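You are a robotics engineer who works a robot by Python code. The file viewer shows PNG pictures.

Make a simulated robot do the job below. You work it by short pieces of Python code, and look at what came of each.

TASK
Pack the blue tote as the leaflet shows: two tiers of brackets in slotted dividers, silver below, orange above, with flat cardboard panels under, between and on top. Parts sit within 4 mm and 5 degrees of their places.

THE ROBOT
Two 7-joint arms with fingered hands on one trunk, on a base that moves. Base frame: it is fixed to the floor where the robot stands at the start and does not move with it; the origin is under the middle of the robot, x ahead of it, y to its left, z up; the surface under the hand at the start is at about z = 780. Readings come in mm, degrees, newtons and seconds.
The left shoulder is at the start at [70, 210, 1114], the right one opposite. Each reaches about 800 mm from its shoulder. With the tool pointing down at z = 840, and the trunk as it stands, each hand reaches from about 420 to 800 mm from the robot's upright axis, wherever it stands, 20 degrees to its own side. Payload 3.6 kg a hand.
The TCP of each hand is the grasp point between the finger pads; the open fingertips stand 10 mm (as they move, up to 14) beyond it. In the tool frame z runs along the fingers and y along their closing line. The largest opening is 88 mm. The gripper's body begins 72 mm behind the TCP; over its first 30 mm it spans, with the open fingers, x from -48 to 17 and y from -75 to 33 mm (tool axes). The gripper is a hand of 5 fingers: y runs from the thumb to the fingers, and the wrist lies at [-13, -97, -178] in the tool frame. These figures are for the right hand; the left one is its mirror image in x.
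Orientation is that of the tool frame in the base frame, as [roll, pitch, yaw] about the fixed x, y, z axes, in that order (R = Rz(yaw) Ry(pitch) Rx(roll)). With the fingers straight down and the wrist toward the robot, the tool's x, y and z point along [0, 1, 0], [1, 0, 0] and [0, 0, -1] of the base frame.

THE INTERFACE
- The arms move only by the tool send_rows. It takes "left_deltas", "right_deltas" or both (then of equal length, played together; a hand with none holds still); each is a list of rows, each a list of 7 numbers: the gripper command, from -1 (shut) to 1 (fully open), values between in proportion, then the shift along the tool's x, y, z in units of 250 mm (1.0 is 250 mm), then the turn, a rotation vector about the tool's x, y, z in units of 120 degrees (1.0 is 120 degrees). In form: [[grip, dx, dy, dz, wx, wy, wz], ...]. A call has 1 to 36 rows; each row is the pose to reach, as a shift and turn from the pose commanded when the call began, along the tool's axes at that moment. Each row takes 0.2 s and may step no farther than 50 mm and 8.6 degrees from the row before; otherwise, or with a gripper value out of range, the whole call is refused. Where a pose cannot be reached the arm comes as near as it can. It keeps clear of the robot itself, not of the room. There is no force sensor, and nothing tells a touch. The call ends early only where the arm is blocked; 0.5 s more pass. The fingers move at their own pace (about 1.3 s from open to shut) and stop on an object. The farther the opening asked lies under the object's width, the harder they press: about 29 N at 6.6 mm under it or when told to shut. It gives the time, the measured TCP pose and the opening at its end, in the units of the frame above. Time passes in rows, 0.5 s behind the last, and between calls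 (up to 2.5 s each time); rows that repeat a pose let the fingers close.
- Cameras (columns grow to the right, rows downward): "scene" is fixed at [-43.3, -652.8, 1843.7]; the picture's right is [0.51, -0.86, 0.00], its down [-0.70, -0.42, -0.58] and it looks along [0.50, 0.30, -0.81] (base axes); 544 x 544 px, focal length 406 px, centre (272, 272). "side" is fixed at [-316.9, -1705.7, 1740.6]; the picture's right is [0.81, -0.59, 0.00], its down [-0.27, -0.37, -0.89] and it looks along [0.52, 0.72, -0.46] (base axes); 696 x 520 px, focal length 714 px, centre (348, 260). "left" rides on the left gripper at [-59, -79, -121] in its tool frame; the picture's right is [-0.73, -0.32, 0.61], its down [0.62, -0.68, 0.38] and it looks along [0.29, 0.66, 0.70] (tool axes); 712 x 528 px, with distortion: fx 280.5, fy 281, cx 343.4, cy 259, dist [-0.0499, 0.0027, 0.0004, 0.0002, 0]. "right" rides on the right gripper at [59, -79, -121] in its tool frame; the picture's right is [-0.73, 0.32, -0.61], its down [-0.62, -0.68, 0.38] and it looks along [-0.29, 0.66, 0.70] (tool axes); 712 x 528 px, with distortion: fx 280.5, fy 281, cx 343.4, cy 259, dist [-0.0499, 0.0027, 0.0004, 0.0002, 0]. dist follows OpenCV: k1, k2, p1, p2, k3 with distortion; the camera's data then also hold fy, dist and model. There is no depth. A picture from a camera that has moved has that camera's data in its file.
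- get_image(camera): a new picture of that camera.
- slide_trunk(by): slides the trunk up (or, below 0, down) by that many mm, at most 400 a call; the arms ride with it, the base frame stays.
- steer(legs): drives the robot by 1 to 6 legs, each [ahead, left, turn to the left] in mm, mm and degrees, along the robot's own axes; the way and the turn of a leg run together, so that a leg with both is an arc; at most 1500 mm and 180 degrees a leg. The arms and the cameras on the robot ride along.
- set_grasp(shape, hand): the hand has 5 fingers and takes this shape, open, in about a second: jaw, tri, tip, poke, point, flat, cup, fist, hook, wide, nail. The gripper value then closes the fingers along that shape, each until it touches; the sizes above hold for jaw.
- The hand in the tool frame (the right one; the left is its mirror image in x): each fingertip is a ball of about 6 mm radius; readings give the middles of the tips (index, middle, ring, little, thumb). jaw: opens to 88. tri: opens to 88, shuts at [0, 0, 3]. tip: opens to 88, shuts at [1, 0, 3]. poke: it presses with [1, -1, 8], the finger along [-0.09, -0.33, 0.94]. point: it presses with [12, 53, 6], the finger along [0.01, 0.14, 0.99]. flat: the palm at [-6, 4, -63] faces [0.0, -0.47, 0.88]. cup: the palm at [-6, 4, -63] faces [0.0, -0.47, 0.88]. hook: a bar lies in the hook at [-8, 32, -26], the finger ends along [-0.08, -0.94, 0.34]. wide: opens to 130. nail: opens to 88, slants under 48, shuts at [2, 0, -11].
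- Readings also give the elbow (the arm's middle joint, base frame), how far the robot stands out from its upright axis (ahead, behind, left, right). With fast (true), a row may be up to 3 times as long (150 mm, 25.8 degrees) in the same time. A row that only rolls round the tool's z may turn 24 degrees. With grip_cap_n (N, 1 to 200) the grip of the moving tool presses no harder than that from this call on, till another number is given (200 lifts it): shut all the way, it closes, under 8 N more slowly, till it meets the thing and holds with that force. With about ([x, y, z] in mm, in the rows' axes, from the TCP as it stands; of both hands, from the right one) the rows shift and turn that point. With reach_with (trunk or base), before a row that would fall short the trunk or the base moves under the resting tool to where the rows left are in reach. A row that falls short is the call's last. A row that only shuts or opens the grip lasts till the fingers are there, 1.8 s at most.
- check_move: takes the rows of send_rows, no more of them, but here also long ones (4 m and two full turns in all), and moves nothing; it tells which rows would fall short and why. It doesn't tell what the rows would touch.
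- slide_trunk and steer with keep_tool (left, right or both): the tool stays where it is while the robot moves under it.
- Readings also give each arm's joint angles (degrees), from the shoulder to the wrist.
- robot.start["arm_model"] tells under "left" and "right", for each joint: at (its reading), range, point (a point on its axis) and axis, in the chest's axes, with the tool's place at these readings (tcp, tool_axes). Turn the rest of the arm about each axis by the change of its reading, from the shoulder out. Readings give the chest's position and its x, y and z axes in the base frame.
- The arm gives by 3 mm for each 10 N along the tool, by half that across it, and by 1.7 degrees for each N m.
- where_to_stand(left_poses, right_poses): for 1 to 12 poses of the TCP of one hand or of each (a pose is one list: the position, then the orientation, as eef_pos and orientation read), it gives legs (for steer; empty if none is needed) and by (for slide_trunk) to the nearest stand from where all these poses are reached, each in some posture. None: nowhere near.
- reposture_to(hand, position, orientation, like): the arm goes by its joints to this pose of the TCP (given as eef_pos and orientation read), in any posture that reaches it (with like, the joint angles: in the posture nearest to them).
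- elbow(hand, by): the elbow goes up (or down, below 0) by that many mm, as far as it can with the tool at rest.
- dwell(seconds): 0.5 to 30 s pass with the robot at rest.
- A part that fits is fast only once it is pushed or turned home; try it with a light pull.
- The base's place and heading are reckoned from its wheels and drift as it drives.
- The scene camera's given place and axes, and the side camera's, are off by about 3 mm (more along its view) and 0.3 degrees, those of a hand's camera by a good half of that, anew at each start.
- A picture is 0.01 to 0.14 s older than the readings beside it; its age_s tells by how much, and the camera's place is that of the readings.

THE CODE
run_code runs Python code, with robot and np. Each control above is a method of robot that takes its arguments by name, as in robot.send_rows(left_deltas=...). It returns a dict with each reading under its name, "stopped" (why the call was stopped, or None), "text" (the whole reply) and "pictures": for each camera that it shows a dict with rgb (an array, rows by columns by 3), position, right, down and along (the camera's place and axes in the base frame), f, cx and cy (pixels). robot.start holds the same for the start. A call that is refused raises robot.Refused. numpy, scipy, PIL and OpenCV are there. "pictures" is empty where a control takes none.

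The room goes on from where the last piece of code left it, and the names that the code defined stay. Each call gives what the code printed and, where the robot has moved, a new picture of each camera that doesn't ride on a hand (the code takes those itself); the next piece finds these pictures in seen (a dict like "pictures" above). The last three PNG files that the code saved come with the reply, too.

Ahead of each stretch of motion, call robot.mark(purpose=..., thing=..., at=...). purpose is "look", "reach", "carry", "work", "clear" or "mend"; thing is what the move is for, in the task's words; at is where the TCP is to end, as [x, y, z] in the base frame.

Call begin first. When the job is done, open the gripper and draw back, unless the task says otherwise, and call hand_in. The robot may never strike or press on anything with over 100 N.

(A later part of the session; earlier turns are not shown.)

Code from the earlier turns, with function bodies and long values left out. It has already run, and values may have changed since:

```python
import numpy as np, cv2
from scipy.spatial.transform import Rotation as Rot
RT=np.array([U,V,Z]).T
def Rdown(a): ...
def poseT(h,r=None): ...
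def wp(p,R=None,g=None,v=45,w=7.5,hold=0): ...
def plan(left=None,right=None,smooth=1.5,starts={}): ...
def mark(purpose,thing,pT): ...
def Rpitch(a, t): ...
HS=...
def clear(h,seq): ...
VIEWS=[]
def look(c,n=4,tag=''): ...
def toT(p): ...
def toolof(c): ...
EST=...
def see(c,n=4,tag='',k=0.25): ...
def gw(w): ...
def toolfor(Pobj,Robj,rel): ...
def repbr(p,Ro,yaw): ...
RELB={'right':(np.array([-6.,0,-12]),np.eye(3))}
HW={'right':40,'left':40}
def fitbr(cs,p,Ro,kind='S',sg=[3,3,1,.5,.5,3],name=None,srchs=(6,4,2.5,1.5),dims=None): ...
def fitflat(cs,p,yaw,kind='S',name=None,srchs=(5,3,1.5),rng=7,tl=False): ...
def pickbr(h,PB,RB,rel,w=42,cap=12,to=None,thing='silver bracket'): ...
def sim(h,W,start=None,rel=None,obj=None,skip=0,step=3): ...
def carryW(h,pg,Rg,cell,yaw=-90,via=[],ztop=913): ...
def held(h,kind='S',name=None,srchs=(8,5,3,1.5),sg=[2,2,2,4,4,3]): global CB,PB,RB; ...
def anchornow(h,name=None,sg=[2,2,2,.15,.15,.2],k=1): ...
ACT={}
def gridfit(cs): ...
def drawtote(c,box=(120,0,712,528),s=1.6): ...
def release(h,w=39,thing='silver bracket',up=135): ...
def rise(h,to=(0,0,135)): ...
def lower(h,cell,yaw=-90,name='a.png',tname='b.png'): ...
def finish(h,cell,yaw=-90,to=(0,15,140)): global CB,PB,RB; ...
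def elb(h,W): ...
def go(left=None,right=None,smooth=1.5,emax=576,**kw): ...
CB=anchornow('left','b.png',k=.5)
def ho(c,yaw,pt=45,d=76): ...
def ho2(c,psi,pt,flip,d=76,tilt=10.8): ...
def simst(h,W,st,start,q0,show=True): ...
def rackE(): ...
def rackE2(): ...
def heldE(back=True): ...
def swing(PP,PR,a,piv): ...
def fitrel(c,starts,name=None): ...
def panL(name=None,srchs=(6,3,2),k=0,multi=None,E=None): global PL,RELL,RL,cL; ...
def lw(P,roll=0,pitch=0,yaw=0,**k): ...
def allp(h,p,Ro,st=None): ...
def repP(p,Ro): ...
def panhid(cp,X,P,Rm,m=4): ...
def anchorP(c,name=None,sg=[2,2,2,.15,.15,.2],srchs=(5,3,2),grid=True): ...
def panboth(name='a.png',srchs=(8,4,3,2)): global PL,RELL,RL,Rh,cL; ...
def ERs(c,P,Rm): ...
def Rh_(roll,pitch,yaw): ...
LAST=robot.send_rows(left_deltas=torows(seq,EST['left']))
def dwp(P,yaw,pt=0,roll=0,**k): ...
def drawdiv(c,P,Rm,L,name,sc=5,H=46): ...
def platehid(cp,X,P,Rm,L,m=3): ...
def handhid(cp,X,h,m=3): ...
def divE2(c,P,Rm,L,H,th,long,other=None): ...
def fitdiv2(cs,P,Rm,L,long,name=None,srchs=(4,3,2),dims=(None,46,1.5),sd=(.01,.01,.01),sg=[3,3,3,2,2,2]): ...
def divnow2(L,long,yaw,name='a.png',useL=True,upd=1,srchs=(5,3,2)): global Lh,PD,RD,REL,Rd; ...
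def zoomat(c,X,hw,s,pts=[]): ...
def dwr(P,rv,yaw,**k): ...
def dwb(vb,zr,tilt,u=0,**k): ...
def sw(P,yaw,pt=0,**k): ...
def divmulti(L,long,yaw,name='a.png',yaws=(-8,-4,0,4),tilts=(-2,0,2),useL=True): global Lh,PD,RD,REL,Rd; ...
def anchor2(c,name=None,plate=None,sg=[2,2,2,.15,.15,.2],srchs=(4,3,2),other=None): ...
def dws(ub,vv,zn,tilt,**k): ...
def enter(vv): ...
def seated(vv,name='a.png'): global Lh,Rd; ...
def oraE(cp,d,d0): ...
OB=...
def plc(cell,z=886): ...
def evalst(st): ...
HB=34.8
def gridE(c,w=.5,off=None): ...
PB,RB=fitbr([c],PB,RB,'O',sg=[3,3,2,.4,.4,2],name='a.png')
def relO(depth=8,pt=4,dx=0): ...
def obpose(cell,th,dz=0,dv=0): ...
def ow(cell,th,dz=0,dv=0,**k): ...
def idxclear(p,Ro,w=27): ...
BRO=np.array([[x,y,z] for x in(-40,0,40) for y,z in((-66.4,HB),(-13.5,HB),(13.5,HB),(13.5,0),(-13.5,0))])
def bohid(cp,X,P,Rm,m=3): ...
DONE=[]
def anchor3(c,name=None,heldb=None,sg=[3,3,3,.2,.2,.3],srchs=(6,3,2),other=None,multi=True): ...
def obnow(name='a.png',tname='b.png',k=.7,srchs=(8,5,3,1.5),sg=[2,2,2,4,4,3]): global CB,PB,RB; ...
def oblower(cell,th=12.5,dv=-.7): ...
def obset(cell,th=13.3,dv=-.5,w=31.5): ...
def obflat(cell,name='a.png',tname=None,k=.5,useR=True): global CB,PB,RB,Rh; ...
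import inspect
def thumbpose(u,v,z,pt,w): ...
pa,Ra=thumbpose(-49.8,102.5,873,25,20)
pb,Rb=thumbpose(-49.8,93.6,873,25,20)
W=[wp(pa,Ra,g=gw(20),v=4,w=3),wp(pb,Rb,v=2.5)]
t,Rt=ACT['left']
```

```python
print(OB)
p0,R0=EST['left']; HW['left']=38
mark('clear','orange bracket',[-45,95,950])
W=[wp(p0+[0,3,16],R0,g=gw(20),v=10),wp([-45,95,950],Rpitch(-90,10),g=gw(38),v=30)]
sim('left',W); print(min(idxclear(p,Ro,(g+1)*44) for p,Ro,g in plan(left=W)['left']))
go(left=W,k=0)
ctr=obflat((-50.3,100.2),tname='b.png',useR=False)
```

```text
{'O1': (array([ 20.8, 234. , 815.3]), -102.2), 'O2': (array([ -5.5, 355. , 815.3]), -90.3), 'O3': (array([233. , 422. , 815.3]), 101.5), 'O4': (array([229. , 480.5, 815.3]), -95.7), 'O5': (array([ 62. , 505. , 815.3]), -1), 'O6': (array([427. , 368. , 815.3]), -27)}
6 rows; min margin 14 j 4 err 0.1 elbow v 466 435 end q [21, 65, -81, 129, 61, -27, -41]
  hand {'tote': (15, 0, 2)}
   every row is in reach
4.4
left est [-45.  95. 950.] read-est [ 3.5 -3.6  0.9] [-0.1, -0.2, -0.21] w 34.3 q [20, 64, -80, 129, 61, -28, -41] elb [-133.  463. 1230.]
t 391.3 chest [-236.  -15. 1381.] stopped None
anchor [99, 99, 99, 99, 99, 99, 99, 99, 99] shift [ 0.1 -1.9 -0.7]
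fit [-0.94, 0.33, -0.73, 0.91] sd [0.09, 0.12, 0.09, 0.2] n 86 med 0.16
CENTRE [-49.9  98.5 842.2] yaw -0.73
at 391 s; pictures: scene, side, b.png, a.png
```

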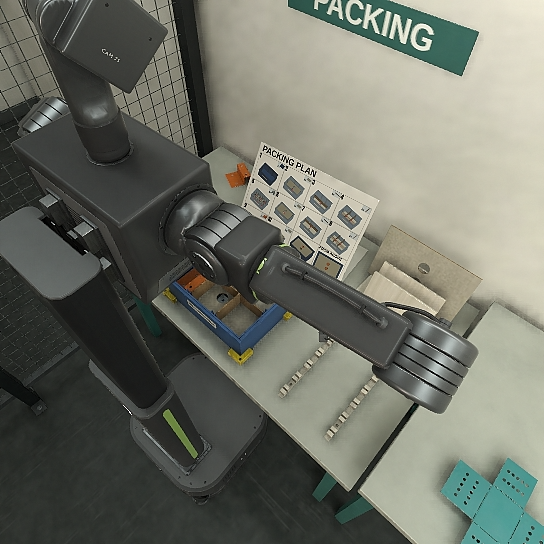

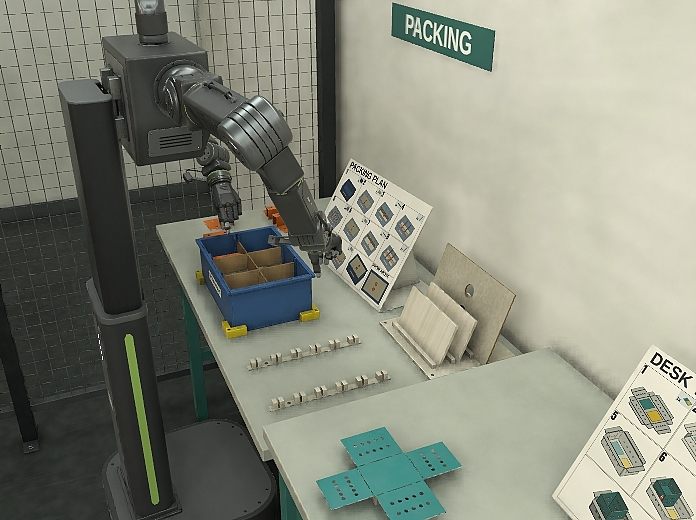

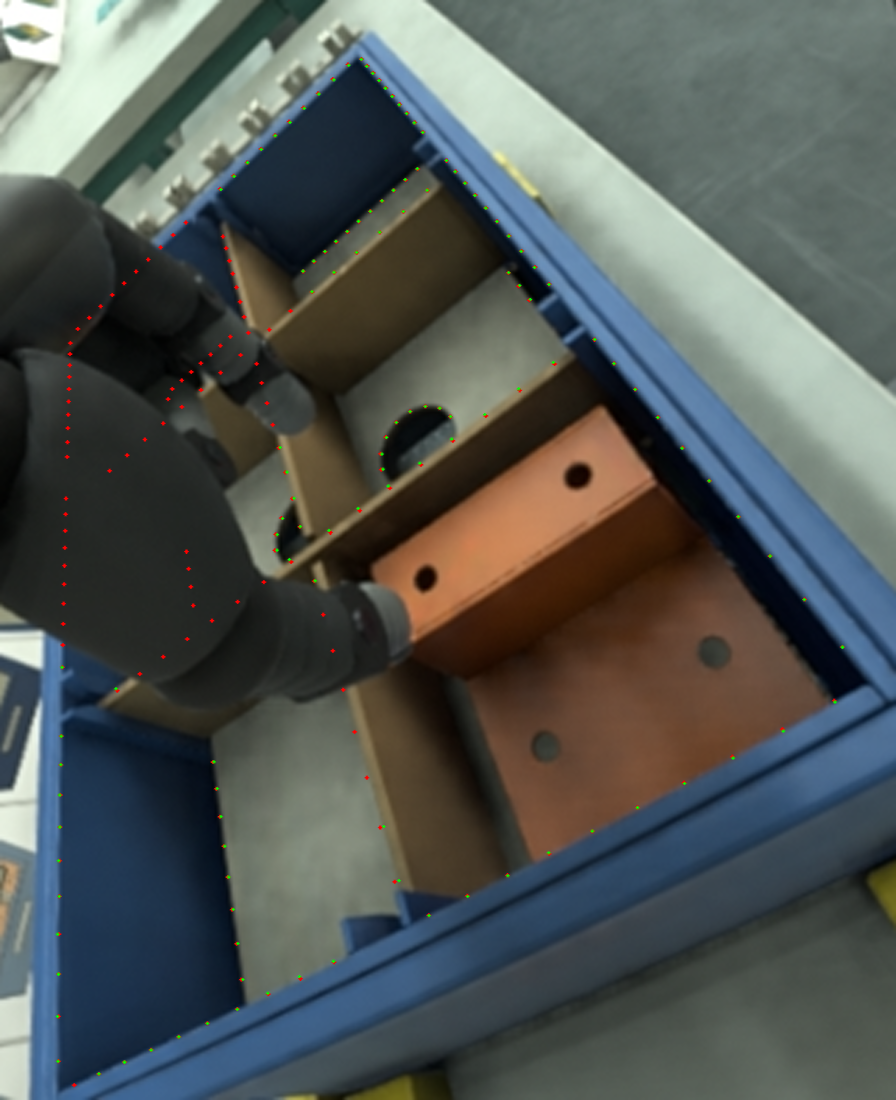

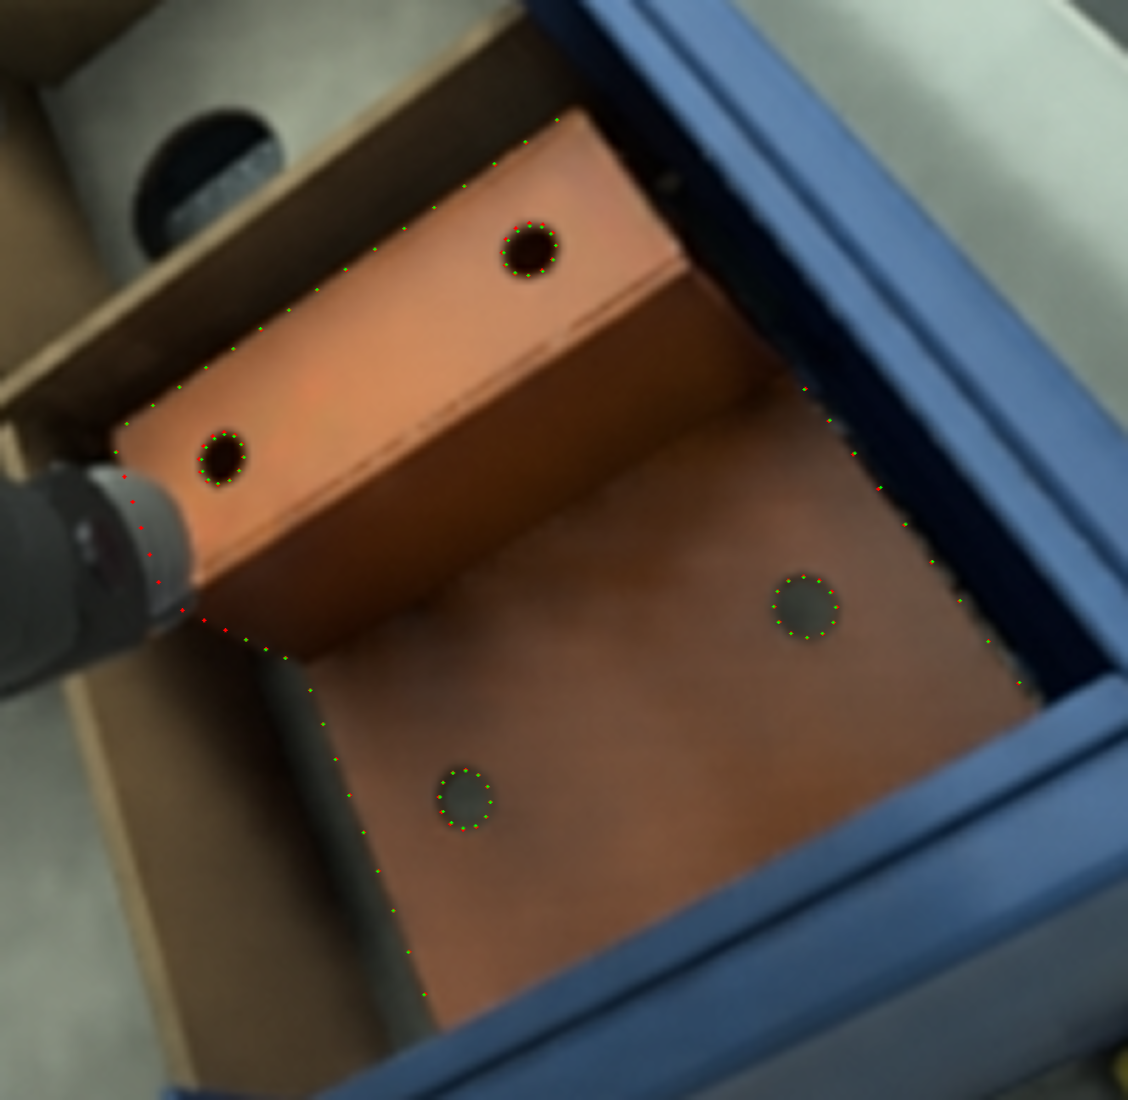

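```python
DONE.append((PB.copy(),RB.copy())); print(len(DONE))
PB,RB=OB['O2'][0].copy(),Rdown(OB['O2'][1])
pg,Rg=toolfor(PB,RB,relO()); print(pg)
HW['left']=40
W=[wp([-25,250,945],Rpitch(-90,6),g=gw(40),v=45),wp(pg+[0,0,50],Rg,g=gw(40),v=35)]
sim('left',W)
mark('reach','orange bracket',pg)
go(left=W)
PB,RB=fitbr([see('left',4,k=.5)],PB,RB,'O',sg=[3,3,2,.4,.4,2],name='a.png'); repbr(PB,RB,-90)
```

```text
1
[ -5.5 355.  810.4]
9 rows; min margin 15 j 4 err 0.2 elbow v 501 472 end q [19, 74, -77, 87, 136, -42, -127]
  hand {'tote': (34, 1, 0)}
   every row is in reach
left est [ -5.5 355.  860.4] read-est [ 3.6 -0.3 -2.3] [-0.6, 0.1, -0.01] w 36.3 q [19, 73, -76, 85, 136, -44, -128] elb [-145.  487. 1270.]
t 393.5 chest [-235.  -14. 1381.] stopped None
fit [-0.04, -0.81, 2.27, -0.02, 0.03, -0.19] sd [0.07, 0.13, 0.19, 0.21, 0.14, 0.08] n 85 med 0.06
bracket [ -5.5 354.2 817.6] rot [-0.02, 0.03, -0.49]
at 393 s; pictures: scene, side, a.png
```

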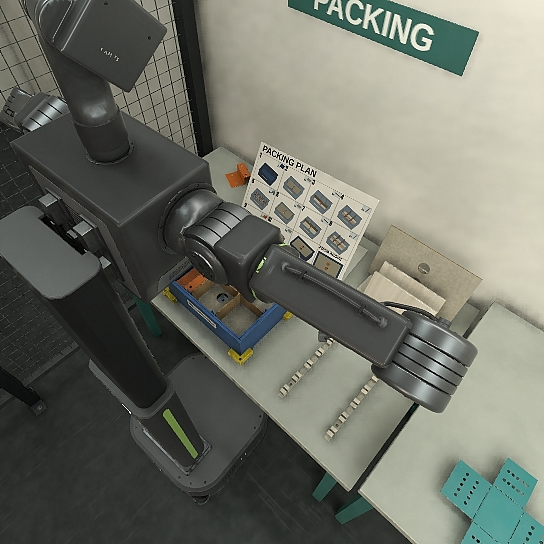

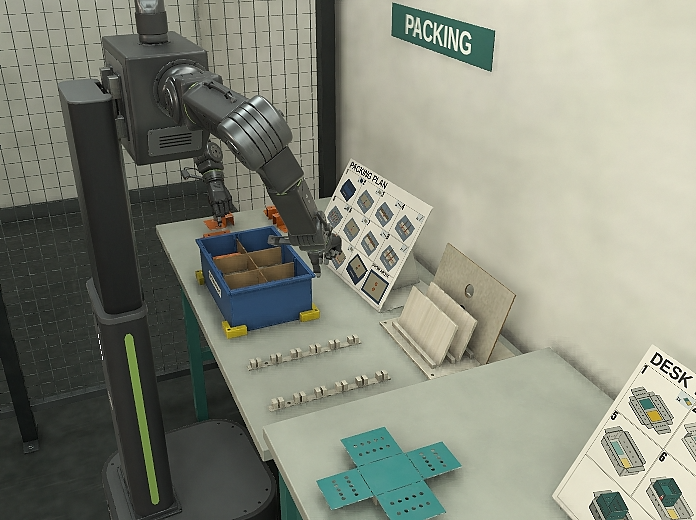

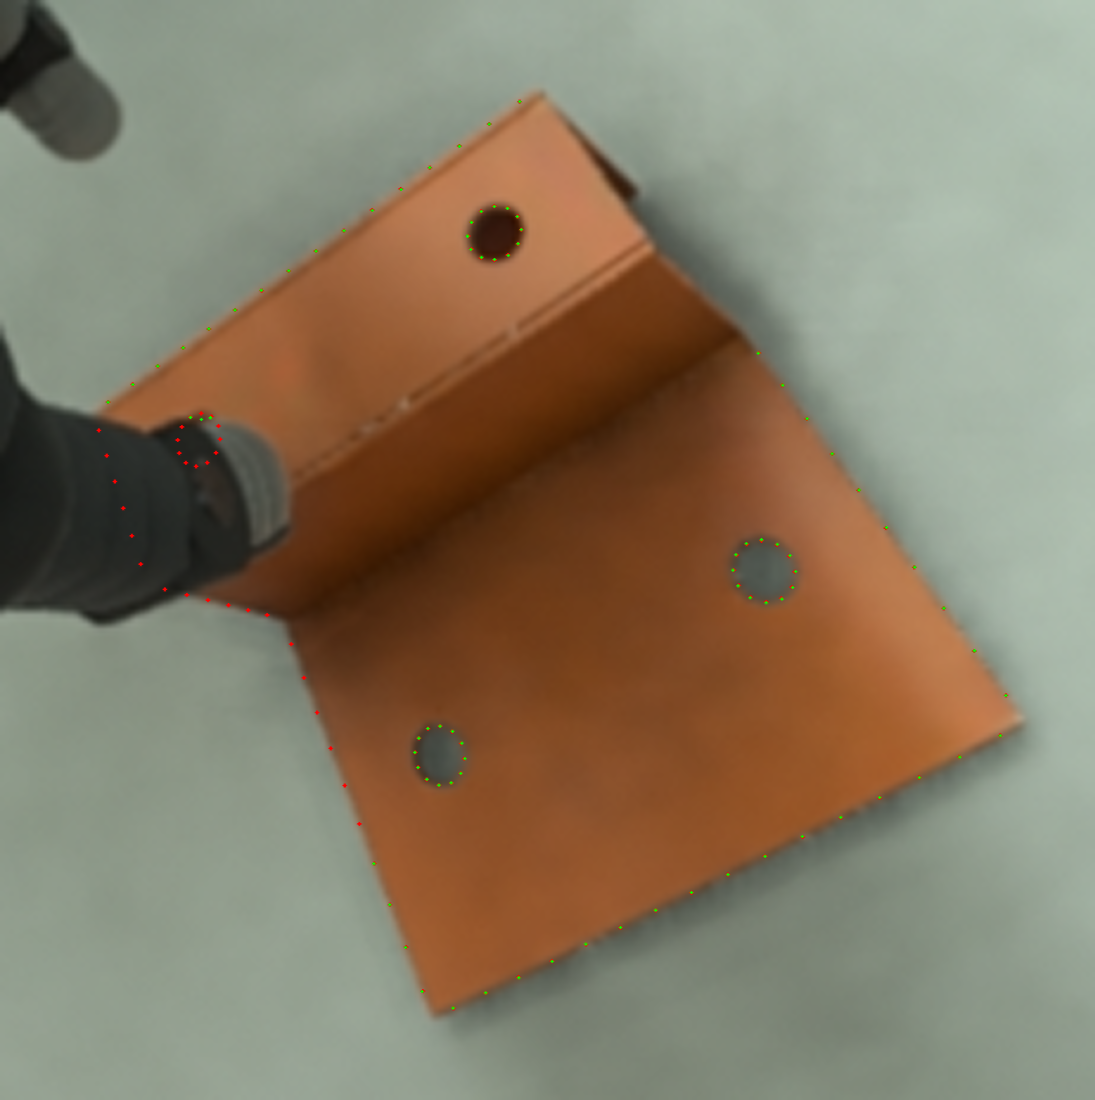

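```python
cell=(50.3,100.2); TH=18; DV=-3.5
pg,Rg=pickbr('left',PB,RB,relO(),w=38,cap=13,to=toolfor(*obpose(cell,TH,0,DV),relO())[0],thing='orange bracket')
held('left','O',name='c.png')
p0,R0=EST['left']; HW['left']=27
W=[wp(p0+[0,0,30],R0,v=18),wp(p0+[3,-15,135],R0,v=40),ow(cell,12,85,60,v=40),ow(cell,TH,68,DV+1,v=25)]
sim('left',W,rel=RELB['left'],obj=BRO,skip=2)
```

```text
left est [ -5.5 354.2 812.7] read-est [ 0.6 -0.7  1.6] [0.33, 0.17, -0.32] w 20.5 q [17, 66, -76, 75, 136, -44, -132] elb [-142.  470. 1240.]
t 396.4 chest [-236.  -14. 1381.] stopped None
[[0.3, 14.9, 3.3], [7.1, -2.3, -44.9], [22.0, -5.7, -50.8], [30.6, -6.0, -55.1], [0.0, -20.3, 1.9]]
fit [0.68, 1.8, -2.17, -1.15, -0.23, 0.7] sd [0.08, 0.19, 0.23, 0.33, 0.12, 0.07] n 79 med 0.13
in tool [ 0.7 -1.6 -2.9] [ 2.8  0.3 -0.7] was [ 0.   0.3 -4.9] [4. 0. 0.]
14 rows; min margin 12 j 6 err 0.1 elbow v 455 377 end q [47, 16, -88, 86, 108, -55, -83]
  hand {'table': (27, 0, 0)}
  load {'tote': (8, 10)}
   every row is in reach
at 396 s; pictures: scene, side, c.png
```

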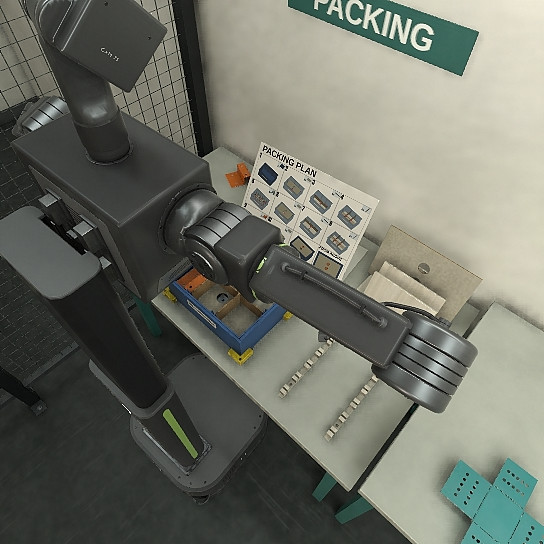

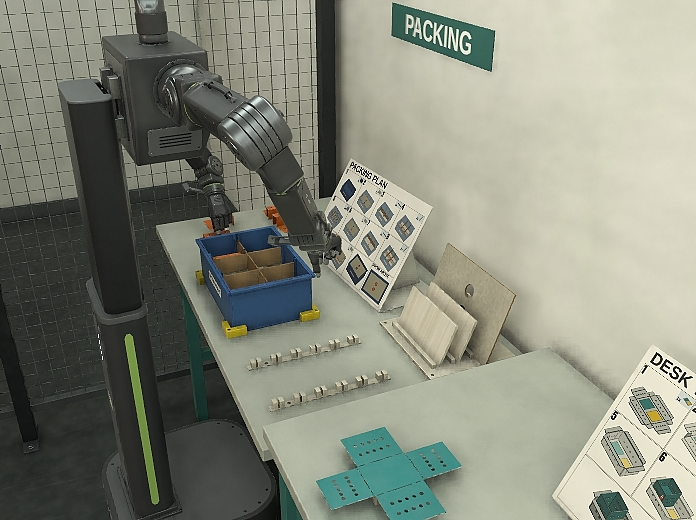

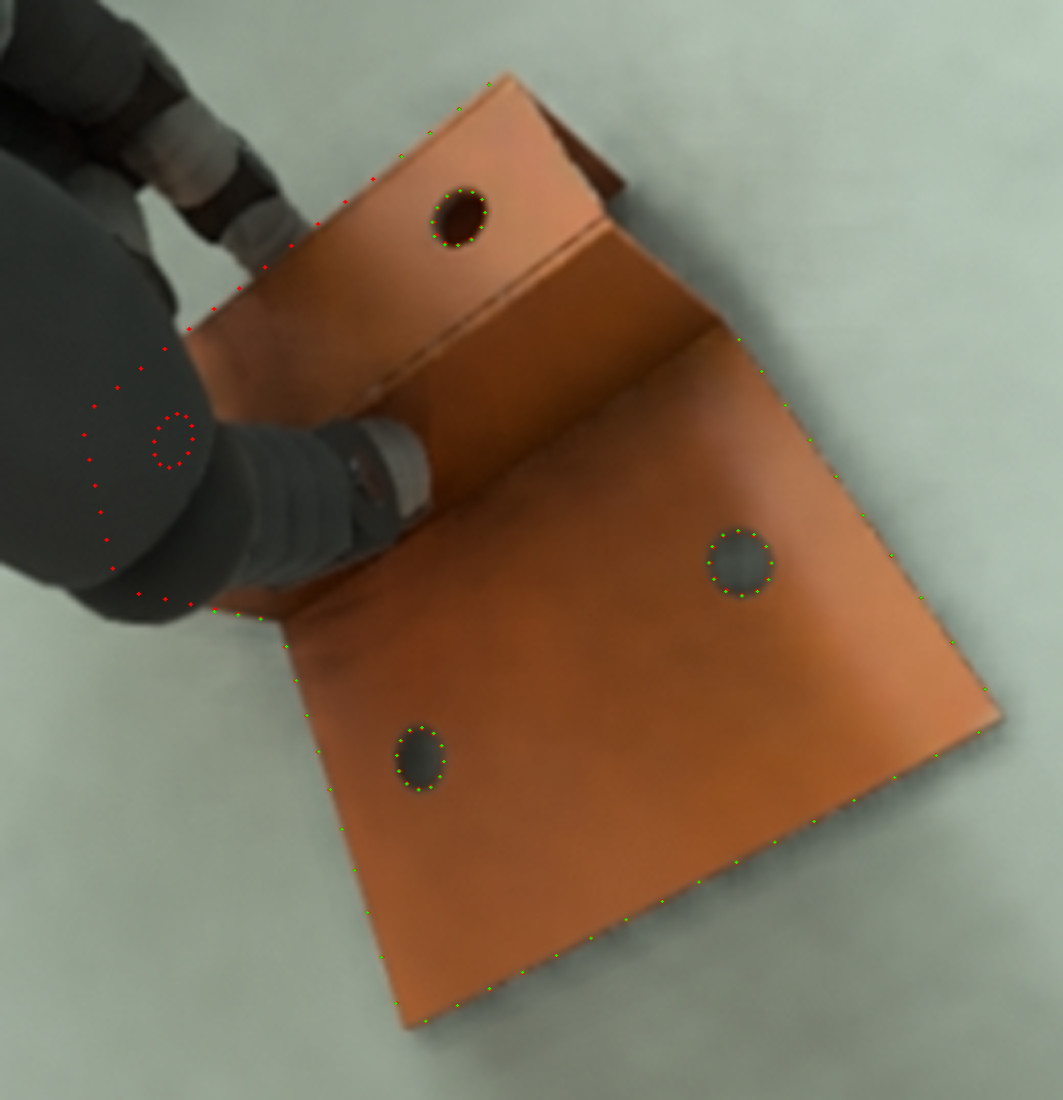

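```python
W=[wp(p0+[0,0,30],R0,v=15),wp(p0+[3,-15,140],R0,v=40),ow(cell,12,95,55,v=40),ow(cell,TH,72,DV+1,v=25)]
sim('left',W,rel=RELB['left'],obj=BRO,skip=2)
go(left=W,k=0); obnow()
```

```text
14 rows; min margin 12 j 6 err 0.1 elbow v 458 379 end q [47, 16, -88, 86, 108, -55, -82]
  hand {'table': (27, 0, 0)}
  load {'table': (38, 0), 'tote': (13, 10)}
   every row is in reach
left est [ 49.6  82.8 964.8] read-est [ 0.3 -0.5  0.2] [0.45, 0.17, -0.47] w 20.6 q [30, 58, -77, 114, 107, -31, -77] elb [ -89.  447. 1222.]
t 399.6 chest [-236.  -15. 1381.] stopped None
fit [0.24, 0.17, -0.25, -0.6, -1.32, -0.68] sd [0.11, 0.25, 0.18, 0.34, 0.15, 0.09] n 79 med 0.12
anchor [15, -8, 5, 0, 3, 8, 3, 16, 13] shift [ 1.1 -0.7 -0.9]
tool [ 33.6  86.1 963.9] minus expected [-16.    3.3  -0.9]
in tool [ 0.9 -1.8 -2.7] [2.  1.2 0.3] was [ 0.7 -1.6 -2.9] [ 2.8  0.3 -0.7]
bracket [ 34.   88.9 965.8] rot [-18.6, -2.79, 9.78]
flange edge [[-13.3, 133.0, 910.7], [65.5, 147.0, 912.3]] index clearance 73.3 tips [0.3, 14.9, 3.3] [1.0, -20.1, 2.0]
at 400 s; pictures: scene, side, a.png, b.png
```

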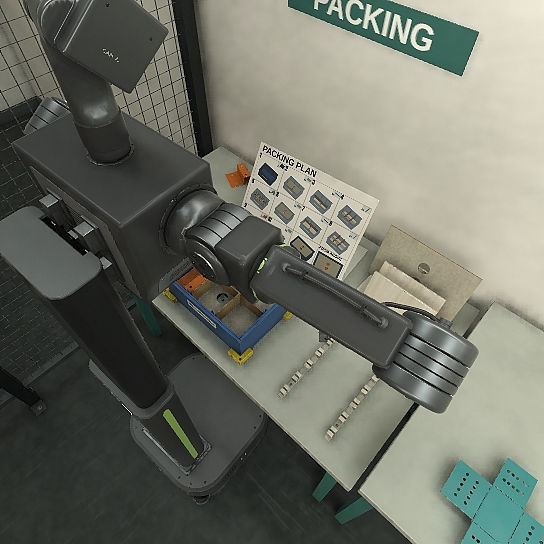

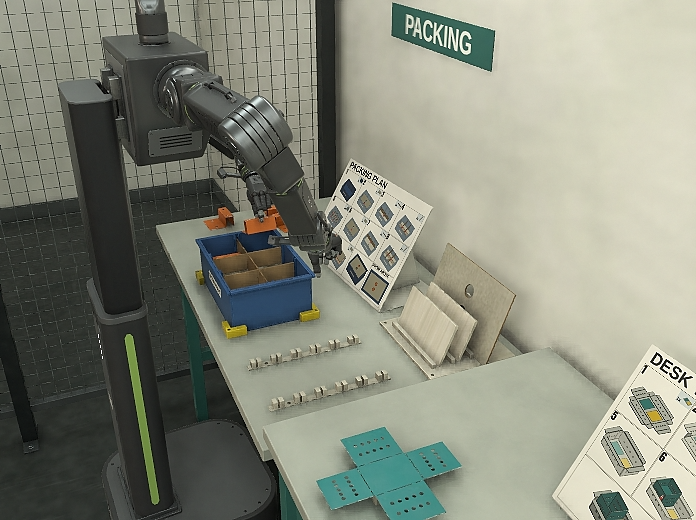

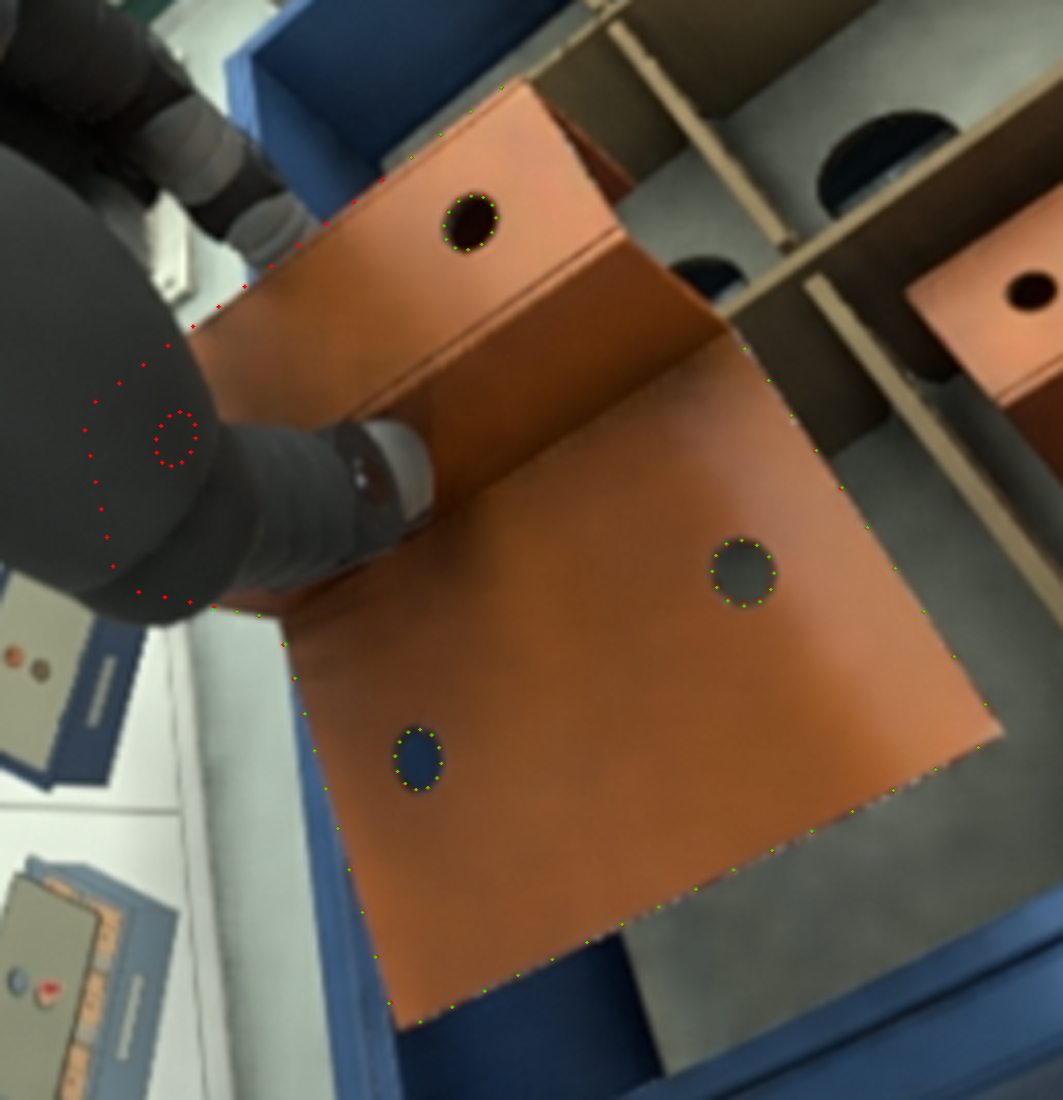

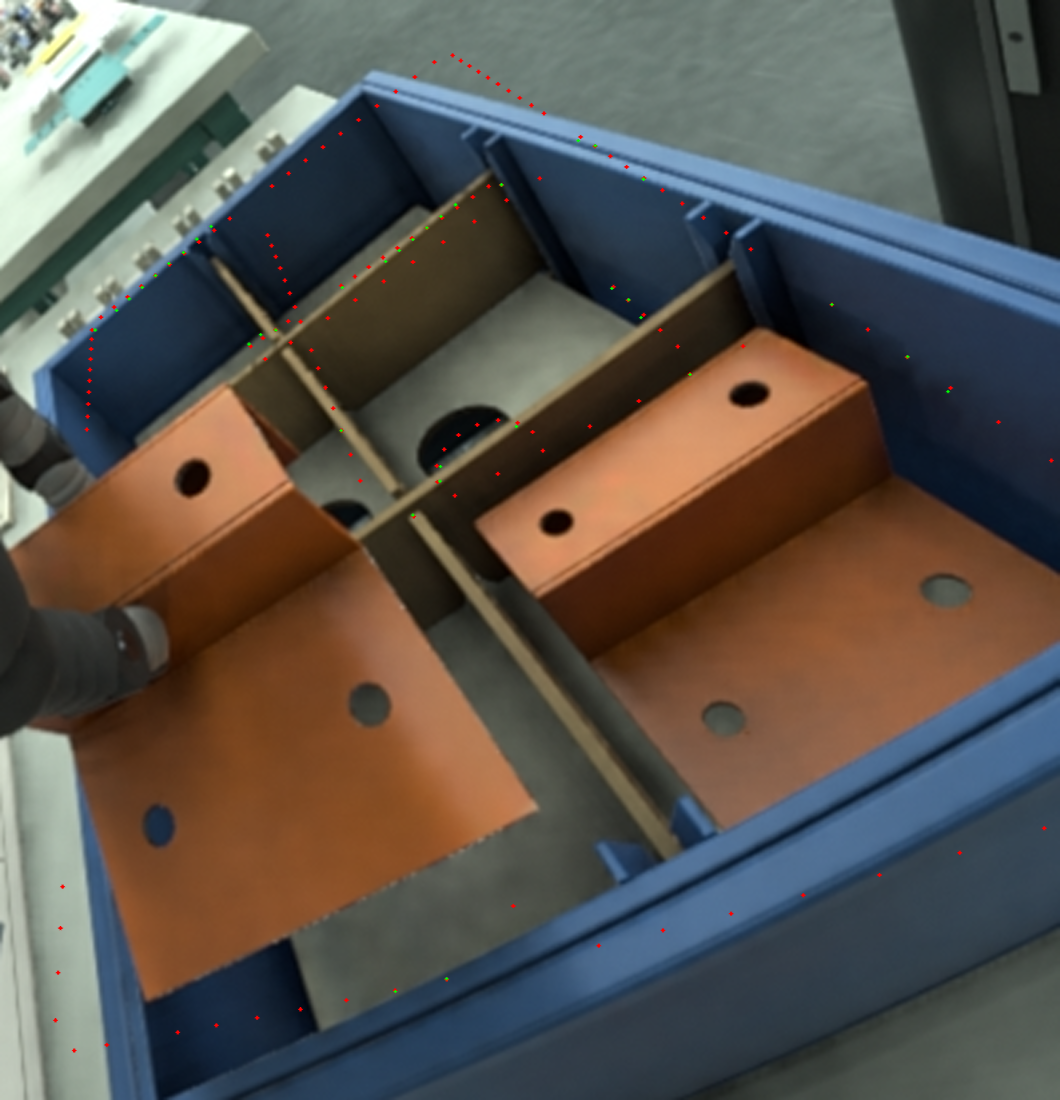

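```python
q=toT(look('left',1)); t,Rt=toolof(q); print(t,np.degrees(Rot.from_matrix(Rt@poseT('left')[1].T).as_rotvec()),poseT('left')[0]); print(EST['left'][0]); print(CB['rep'][0]); print(LAST['text'])
```

```text
[ -7.4  96.2 964.8] [-0.1 -0.1 36.3] [ 49.9  82.3 965. ]
[ 38.4  85.1 964.2]
[ -7.4  96.2 964.8]
t: 399.6
left_eef_pos: [520.5, -154.9, 965.0]
left_orientation: [159.6, 0.2, -13.6]
left_width: 20.6
left_shape: tip
left_fingertips: [[0.3, 14.9, 3.3], [6.6, -2.6, -49.4], [20.8, -4.3, -54.9], [31.3, -4.0, -59.6], [1.0, -20.1, 2.0]]
left_joint angles: [30.3, 58.4, -77.1, 114.2, 107.0, -31.1, -77.4]
left_elbow: [462.8, 231.4, 1222.3]
right_eef_pos: [457.1, -537.5, 1001.7]
right_orientation: [167.9, -0.2, 129.6]
right_width: 28.2
right_shape: tri
right_fingertips: [[7.0, 20.8, 3.9], [-6.5, 20.3, 3.7], [-21.3, -6.0, -46.4], [-30.0, -6.8, -52.2], [0.0, -21.8, 3.2]]
right_joint angles: [1.8, 97.4, -61.2, 123.3, 42.5, 11.0, 9.9]
right_elbow: [214.4, -713.5, 1392.4]
left joints allow a turn about the tool's z of: [220.0, -20.0]
trunk travel left (down, up): [-916.0, 24.0]
robot x, y, heading: [219.4, -184.3, -9.7]
stands out: [366.0, 267.0, 525.0, 584.0]
chest position: [220.5, -188.6, 1380.7]
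chest axes: [[0.9857, -0.1684, -0.0016], [0.1685, 0.9857, 0.0007], [0.0014, -0.0009, 1.0]]
at 400 s; pictures: none, as the robot has not moved
```

```python
print([ (v['cam'],v['TH']) for v in VIEWS[-8:]])
TH=[v['TH'] for v in VIEWS if v['TH']!=18][-1]; print(TH, np.degrees(np.arctan2(RT[1,0],RT[0,0])) if 'RT' in globals() else None)
import re
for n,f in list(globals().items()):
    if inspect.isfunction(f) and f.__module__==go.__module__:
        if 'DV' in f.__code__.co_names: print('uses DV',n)
tilt=18; dvo=-3.5
EST['left']=poseT('left'); obnow(k=1)
```

```text
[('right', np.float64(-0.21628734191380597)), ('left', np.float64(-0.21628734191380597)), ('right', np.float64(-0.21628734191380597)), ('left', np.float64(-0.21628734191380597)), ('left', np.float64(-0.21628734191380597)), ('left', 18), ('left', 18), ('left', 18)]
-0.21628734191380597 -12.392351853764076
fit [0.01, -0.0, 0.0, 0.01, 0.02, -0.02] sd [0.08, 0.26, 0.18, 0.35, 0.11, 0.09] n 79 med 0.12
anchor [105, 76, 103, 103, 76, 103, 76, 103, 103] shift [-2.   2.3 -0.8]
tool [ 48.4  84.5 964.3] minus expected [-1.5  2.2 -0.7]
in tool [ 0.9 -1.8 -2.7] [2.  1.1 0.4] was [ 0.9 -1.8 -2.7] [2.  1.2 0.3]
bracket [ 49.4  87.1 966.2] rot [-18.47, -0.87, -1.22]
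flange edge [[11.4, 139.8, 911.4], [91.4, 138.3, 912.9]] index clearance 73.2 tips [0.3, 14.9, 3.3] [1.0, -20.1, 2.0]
at 400 s; pictures: a.png, b.png
```

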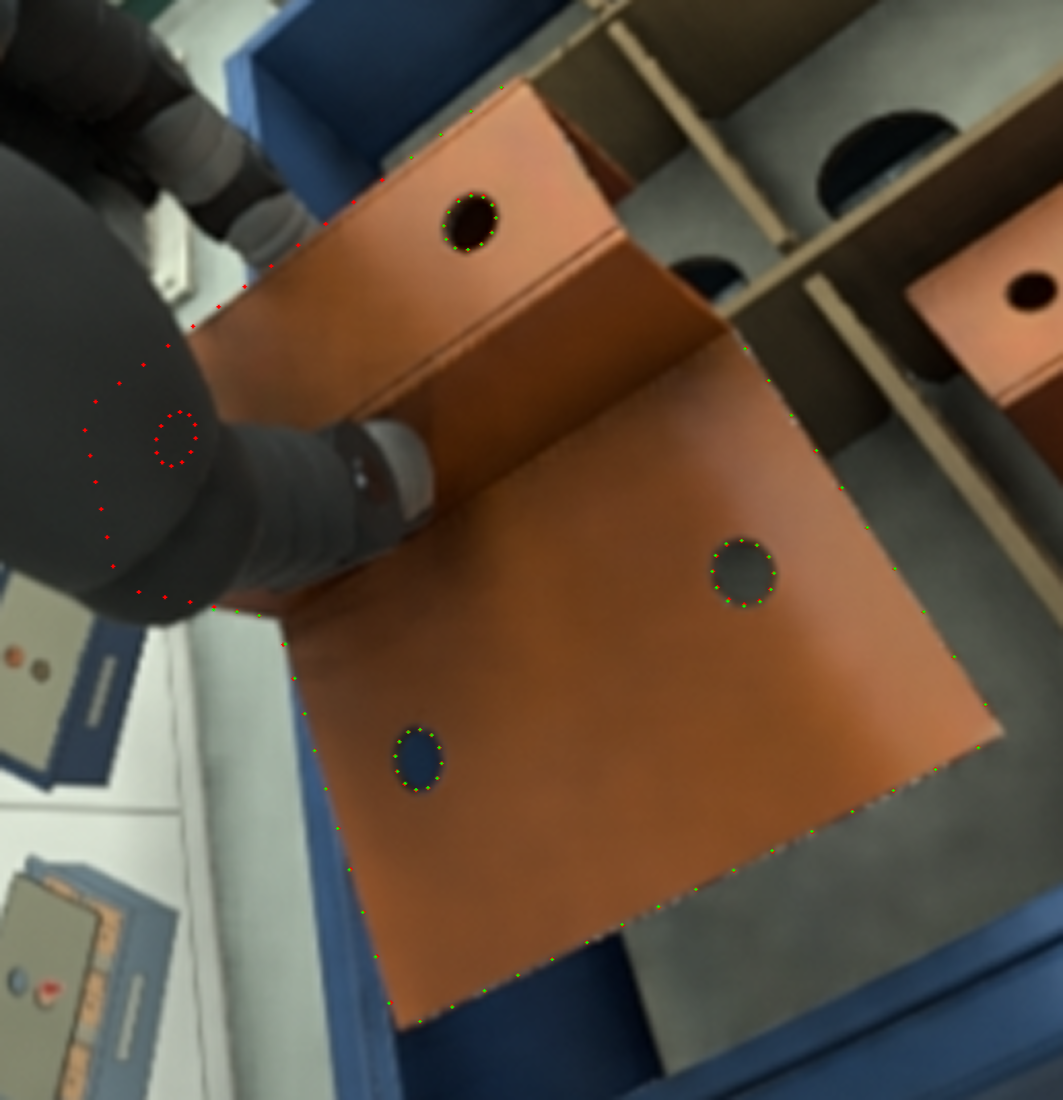

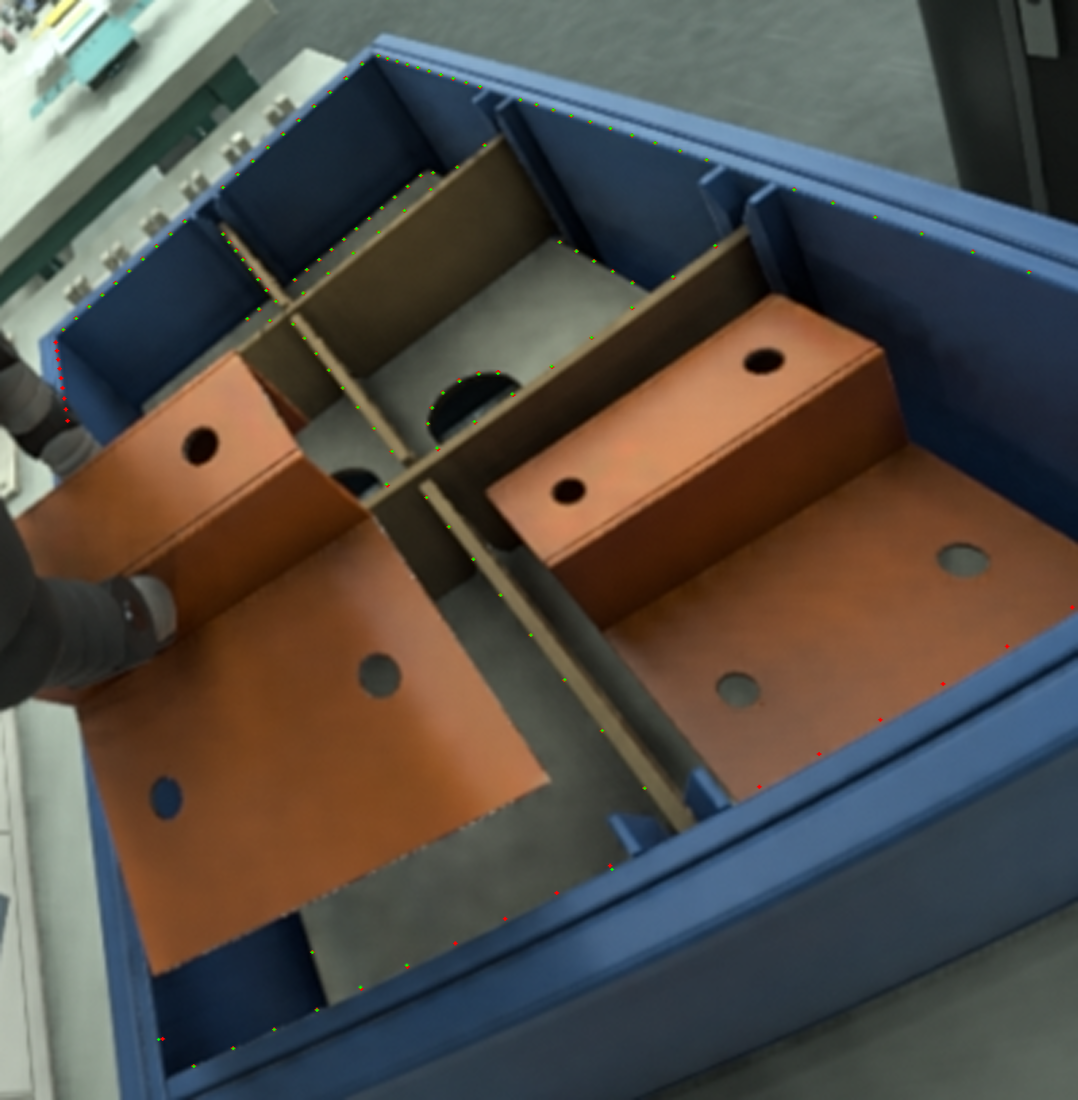

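```python
def remeas(i,cs,name=None):
    P_,R_=DONE[i]; yaw=np.degrees(np.arctan2(R_[1,1],R_[0,1]))
    P_,R_=fitflat(cs,P_,yaw,'O',name=name,rng=0,srchs=(3,2,1.5),tl=True); print('placed',i,np.round(P_+R_@[0,-26.5,HB],1),round(np.degrees(np.arctan2(R_[1,1],R_[0,1]))+90,2)); return P_,R_
remeas(0,[CB])
oblower(cell,tilt,dvo)
```

```text
fit [0.43, 0.55, -0.36, 0.19] sd [0.06, 0.1, 0.07, 0.15] n 89 med 0.11
placed 0 [-49.3  99.1 842.4] -1.08
index clearance on the way 8.3 {}
left est [ 49.3  81.7 897.1] read-est [ 1.7 -3.3  0.7] [-0.47, -0.1, -0.07] w 20.6 q [23, 51, -74, 101, 112, -32, -89] elb [ -95.  420. 1183.]
t 401.6 chest [-236.  -15. 1381.] stopped None
fit [-0.06, 0.19, 0.16, -0.21, -0.25, -0.05] sd [0.1, 0.29, 0.22, 0.38, 0.12, 0.17] n 53 med 0.15
anchor [99, 99, 99, 100, 99, 99, 99, 99, 100] shift [-0.8 -0.8 -0.8]
tool [ 49.4  79.6 896.8] minus expected [ 0.1 -2.1 -0.3]
in tool [ 0.9 -1.9 -2.9] [1.8 1.4 0.5] was [ 0.9 -1.8 -2.7] [2.  1.1 0.4]
bracket [ 50.3  82.4 898.8] rot [-18.66, -0.31, -0.01]
flange edge [[10.6, 134.2, 844.4], [90.6, 134.2, 844.8]] index clearance 7.0 tips [0.3, 14.9, 3.3] [1.0, -20.1, 2.0]
at 402 s; pictures: scene, side, a.png, b.png
```

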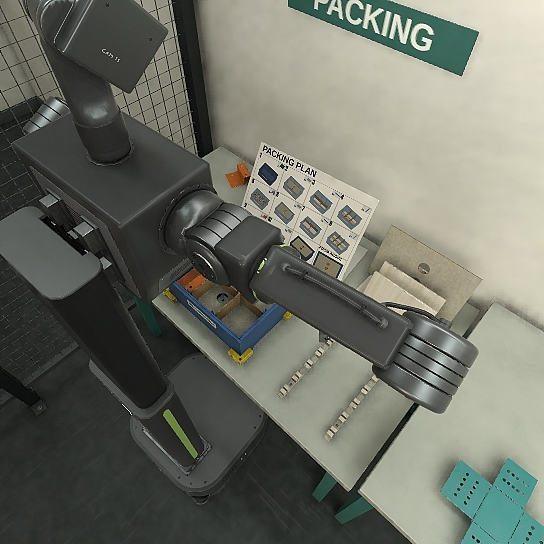

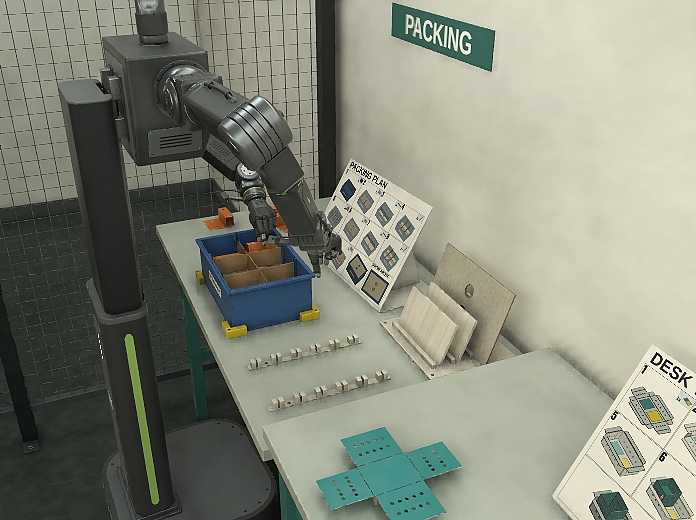

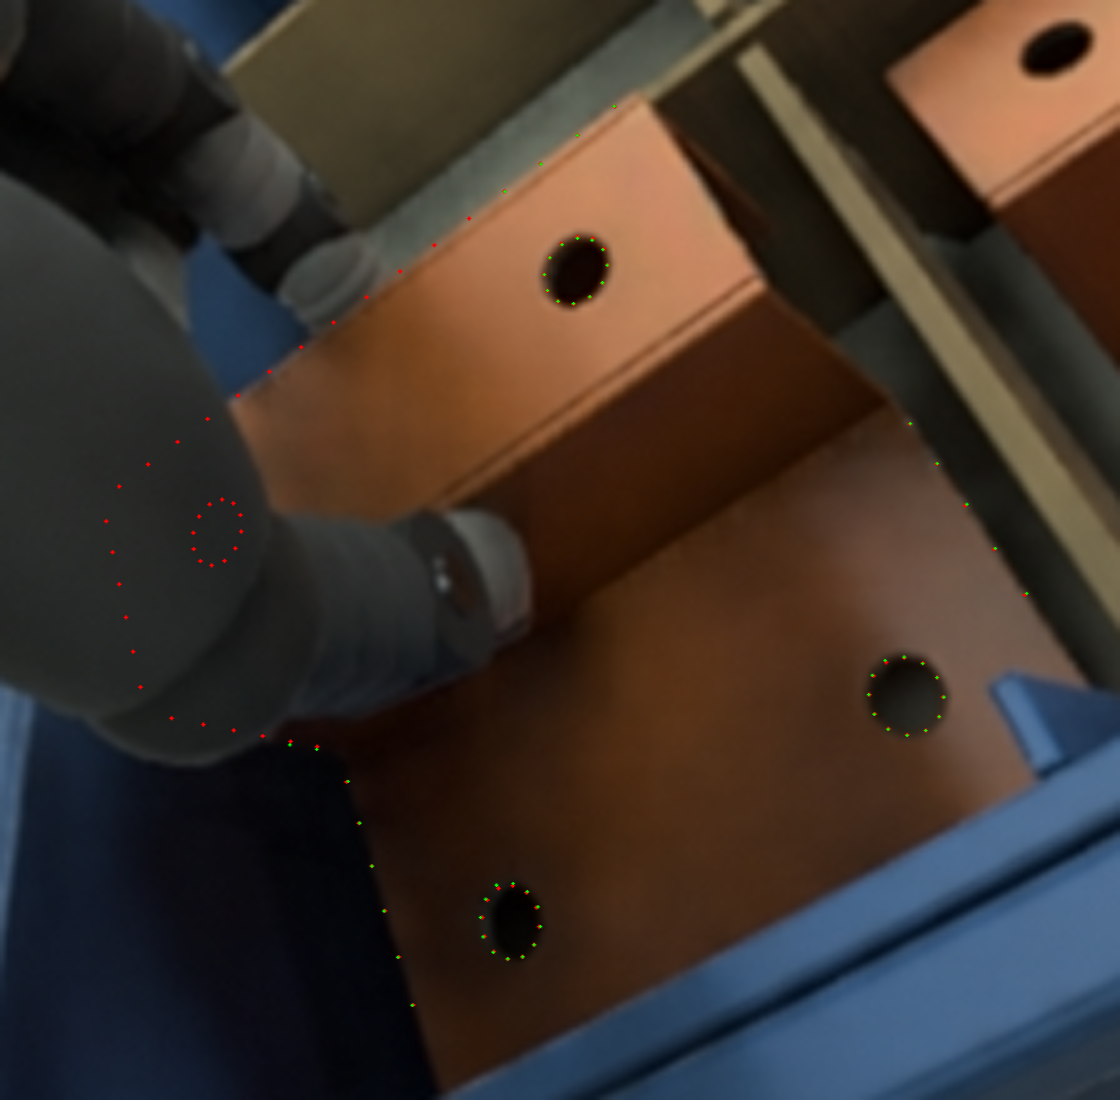

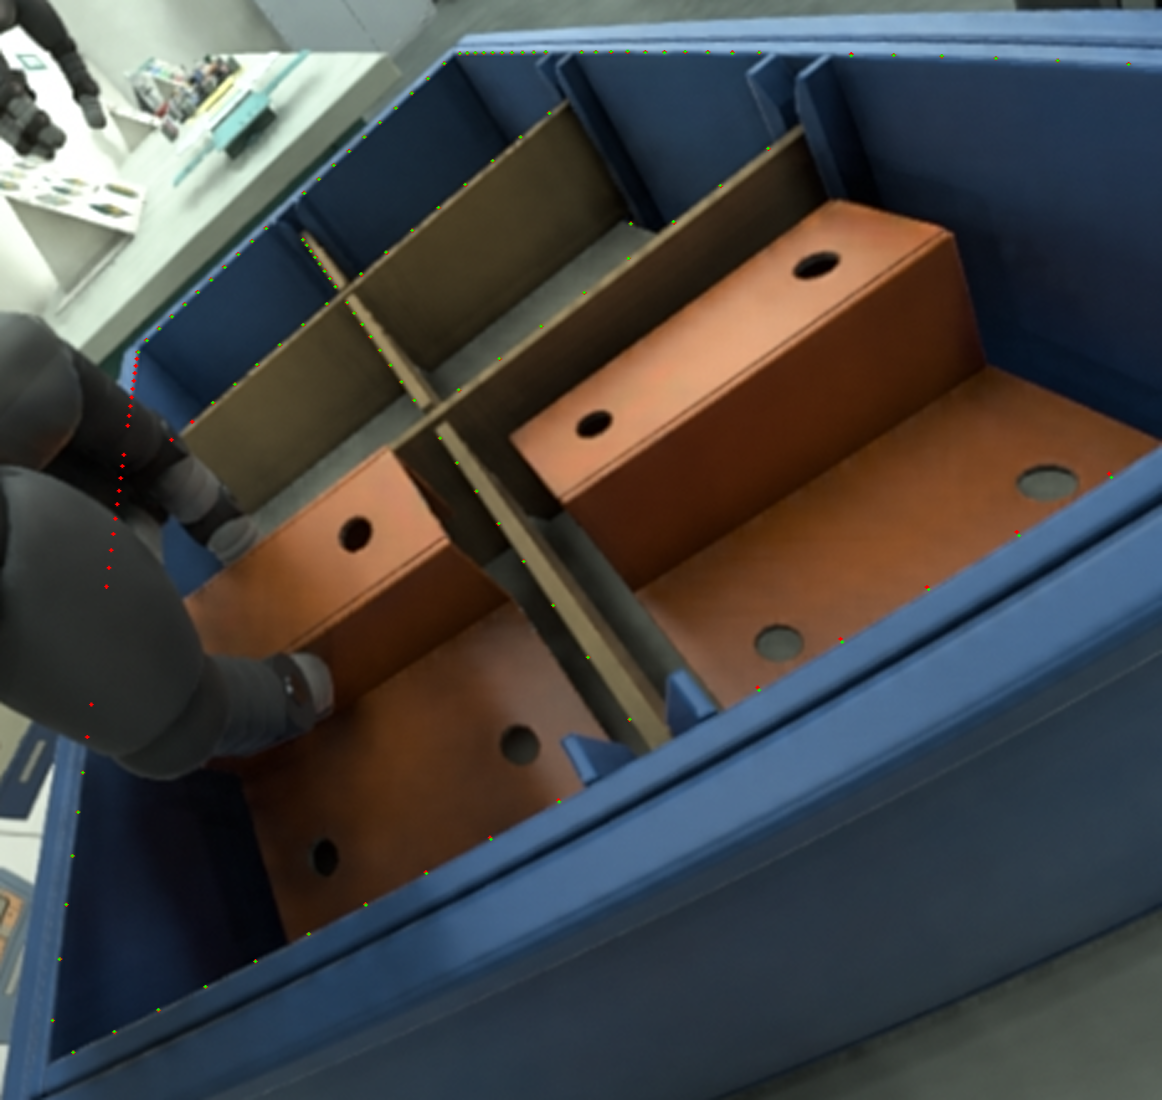

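```python
def obset2(cell,th,dv,w=33,dz=.5,sh=0):
    w1=ow(cell,th,dz,dv,v=3,w=1); print('index clearance open',idxclear(w1['p']+sh*w1['R'][:,1],w1['R'],w))
    go(left=[w1],k=0,quiet=True)
    p0,R0=EST['left']; c=anchor3(see('left',3,k=0),None,(p0+R0@RELB['left'][0],R0@RELB['left'][1])); t,Rt=toolof(c); P_,R_=t+Rt@RELB['left'][0],Rt@RELB['left'][1]
    print('edge before release',np.round(P_+R_@[0,-66.4,HB],1))
    mark('clear','orange bracket',p0+[0,0,70])
    go(left=[wp(p0+sh*R0[:,1],R0,g=gw(w),v=2,hold=1)],k=0,quiet=True)
obset2(cell,tilt,dvo)
ctr=obflat(cell); print(LAST['left_width'],LAST['left_fingertips'][0],LAST['left_fingertips'][4])
```

```text
index clearance open 4.3
anchor [97, 97, 97, 97, 97, 97, 97, 97, 97] shift [-1.2 -1.6 -0.1]
edge before release [ 49.7 135.5 841.9]
anchor [102, 102, 102, 103, 102, 102, 102, 102, 102] shift [-0.8 -1.3 -0.3]
fit [-0.27, 0.14, -0.17, -0.11] sd [0.14, 0.24, 0.21, 0.26] n 29 med 0.15
CENTRE [ 49.4 102.3 841.2] yaw 1.33
fit [0.33, 0.0, 0.2] sd [0.56, 2.67, 2.57] n 2 med 0.1
right cam [ 50.3 102.3 841.2]
30.3 [0.8, 21.5, 4.0] [-0.2, -23.6, 1.9]
at 405 s; pictures: scene, side, a.png, c.png
```

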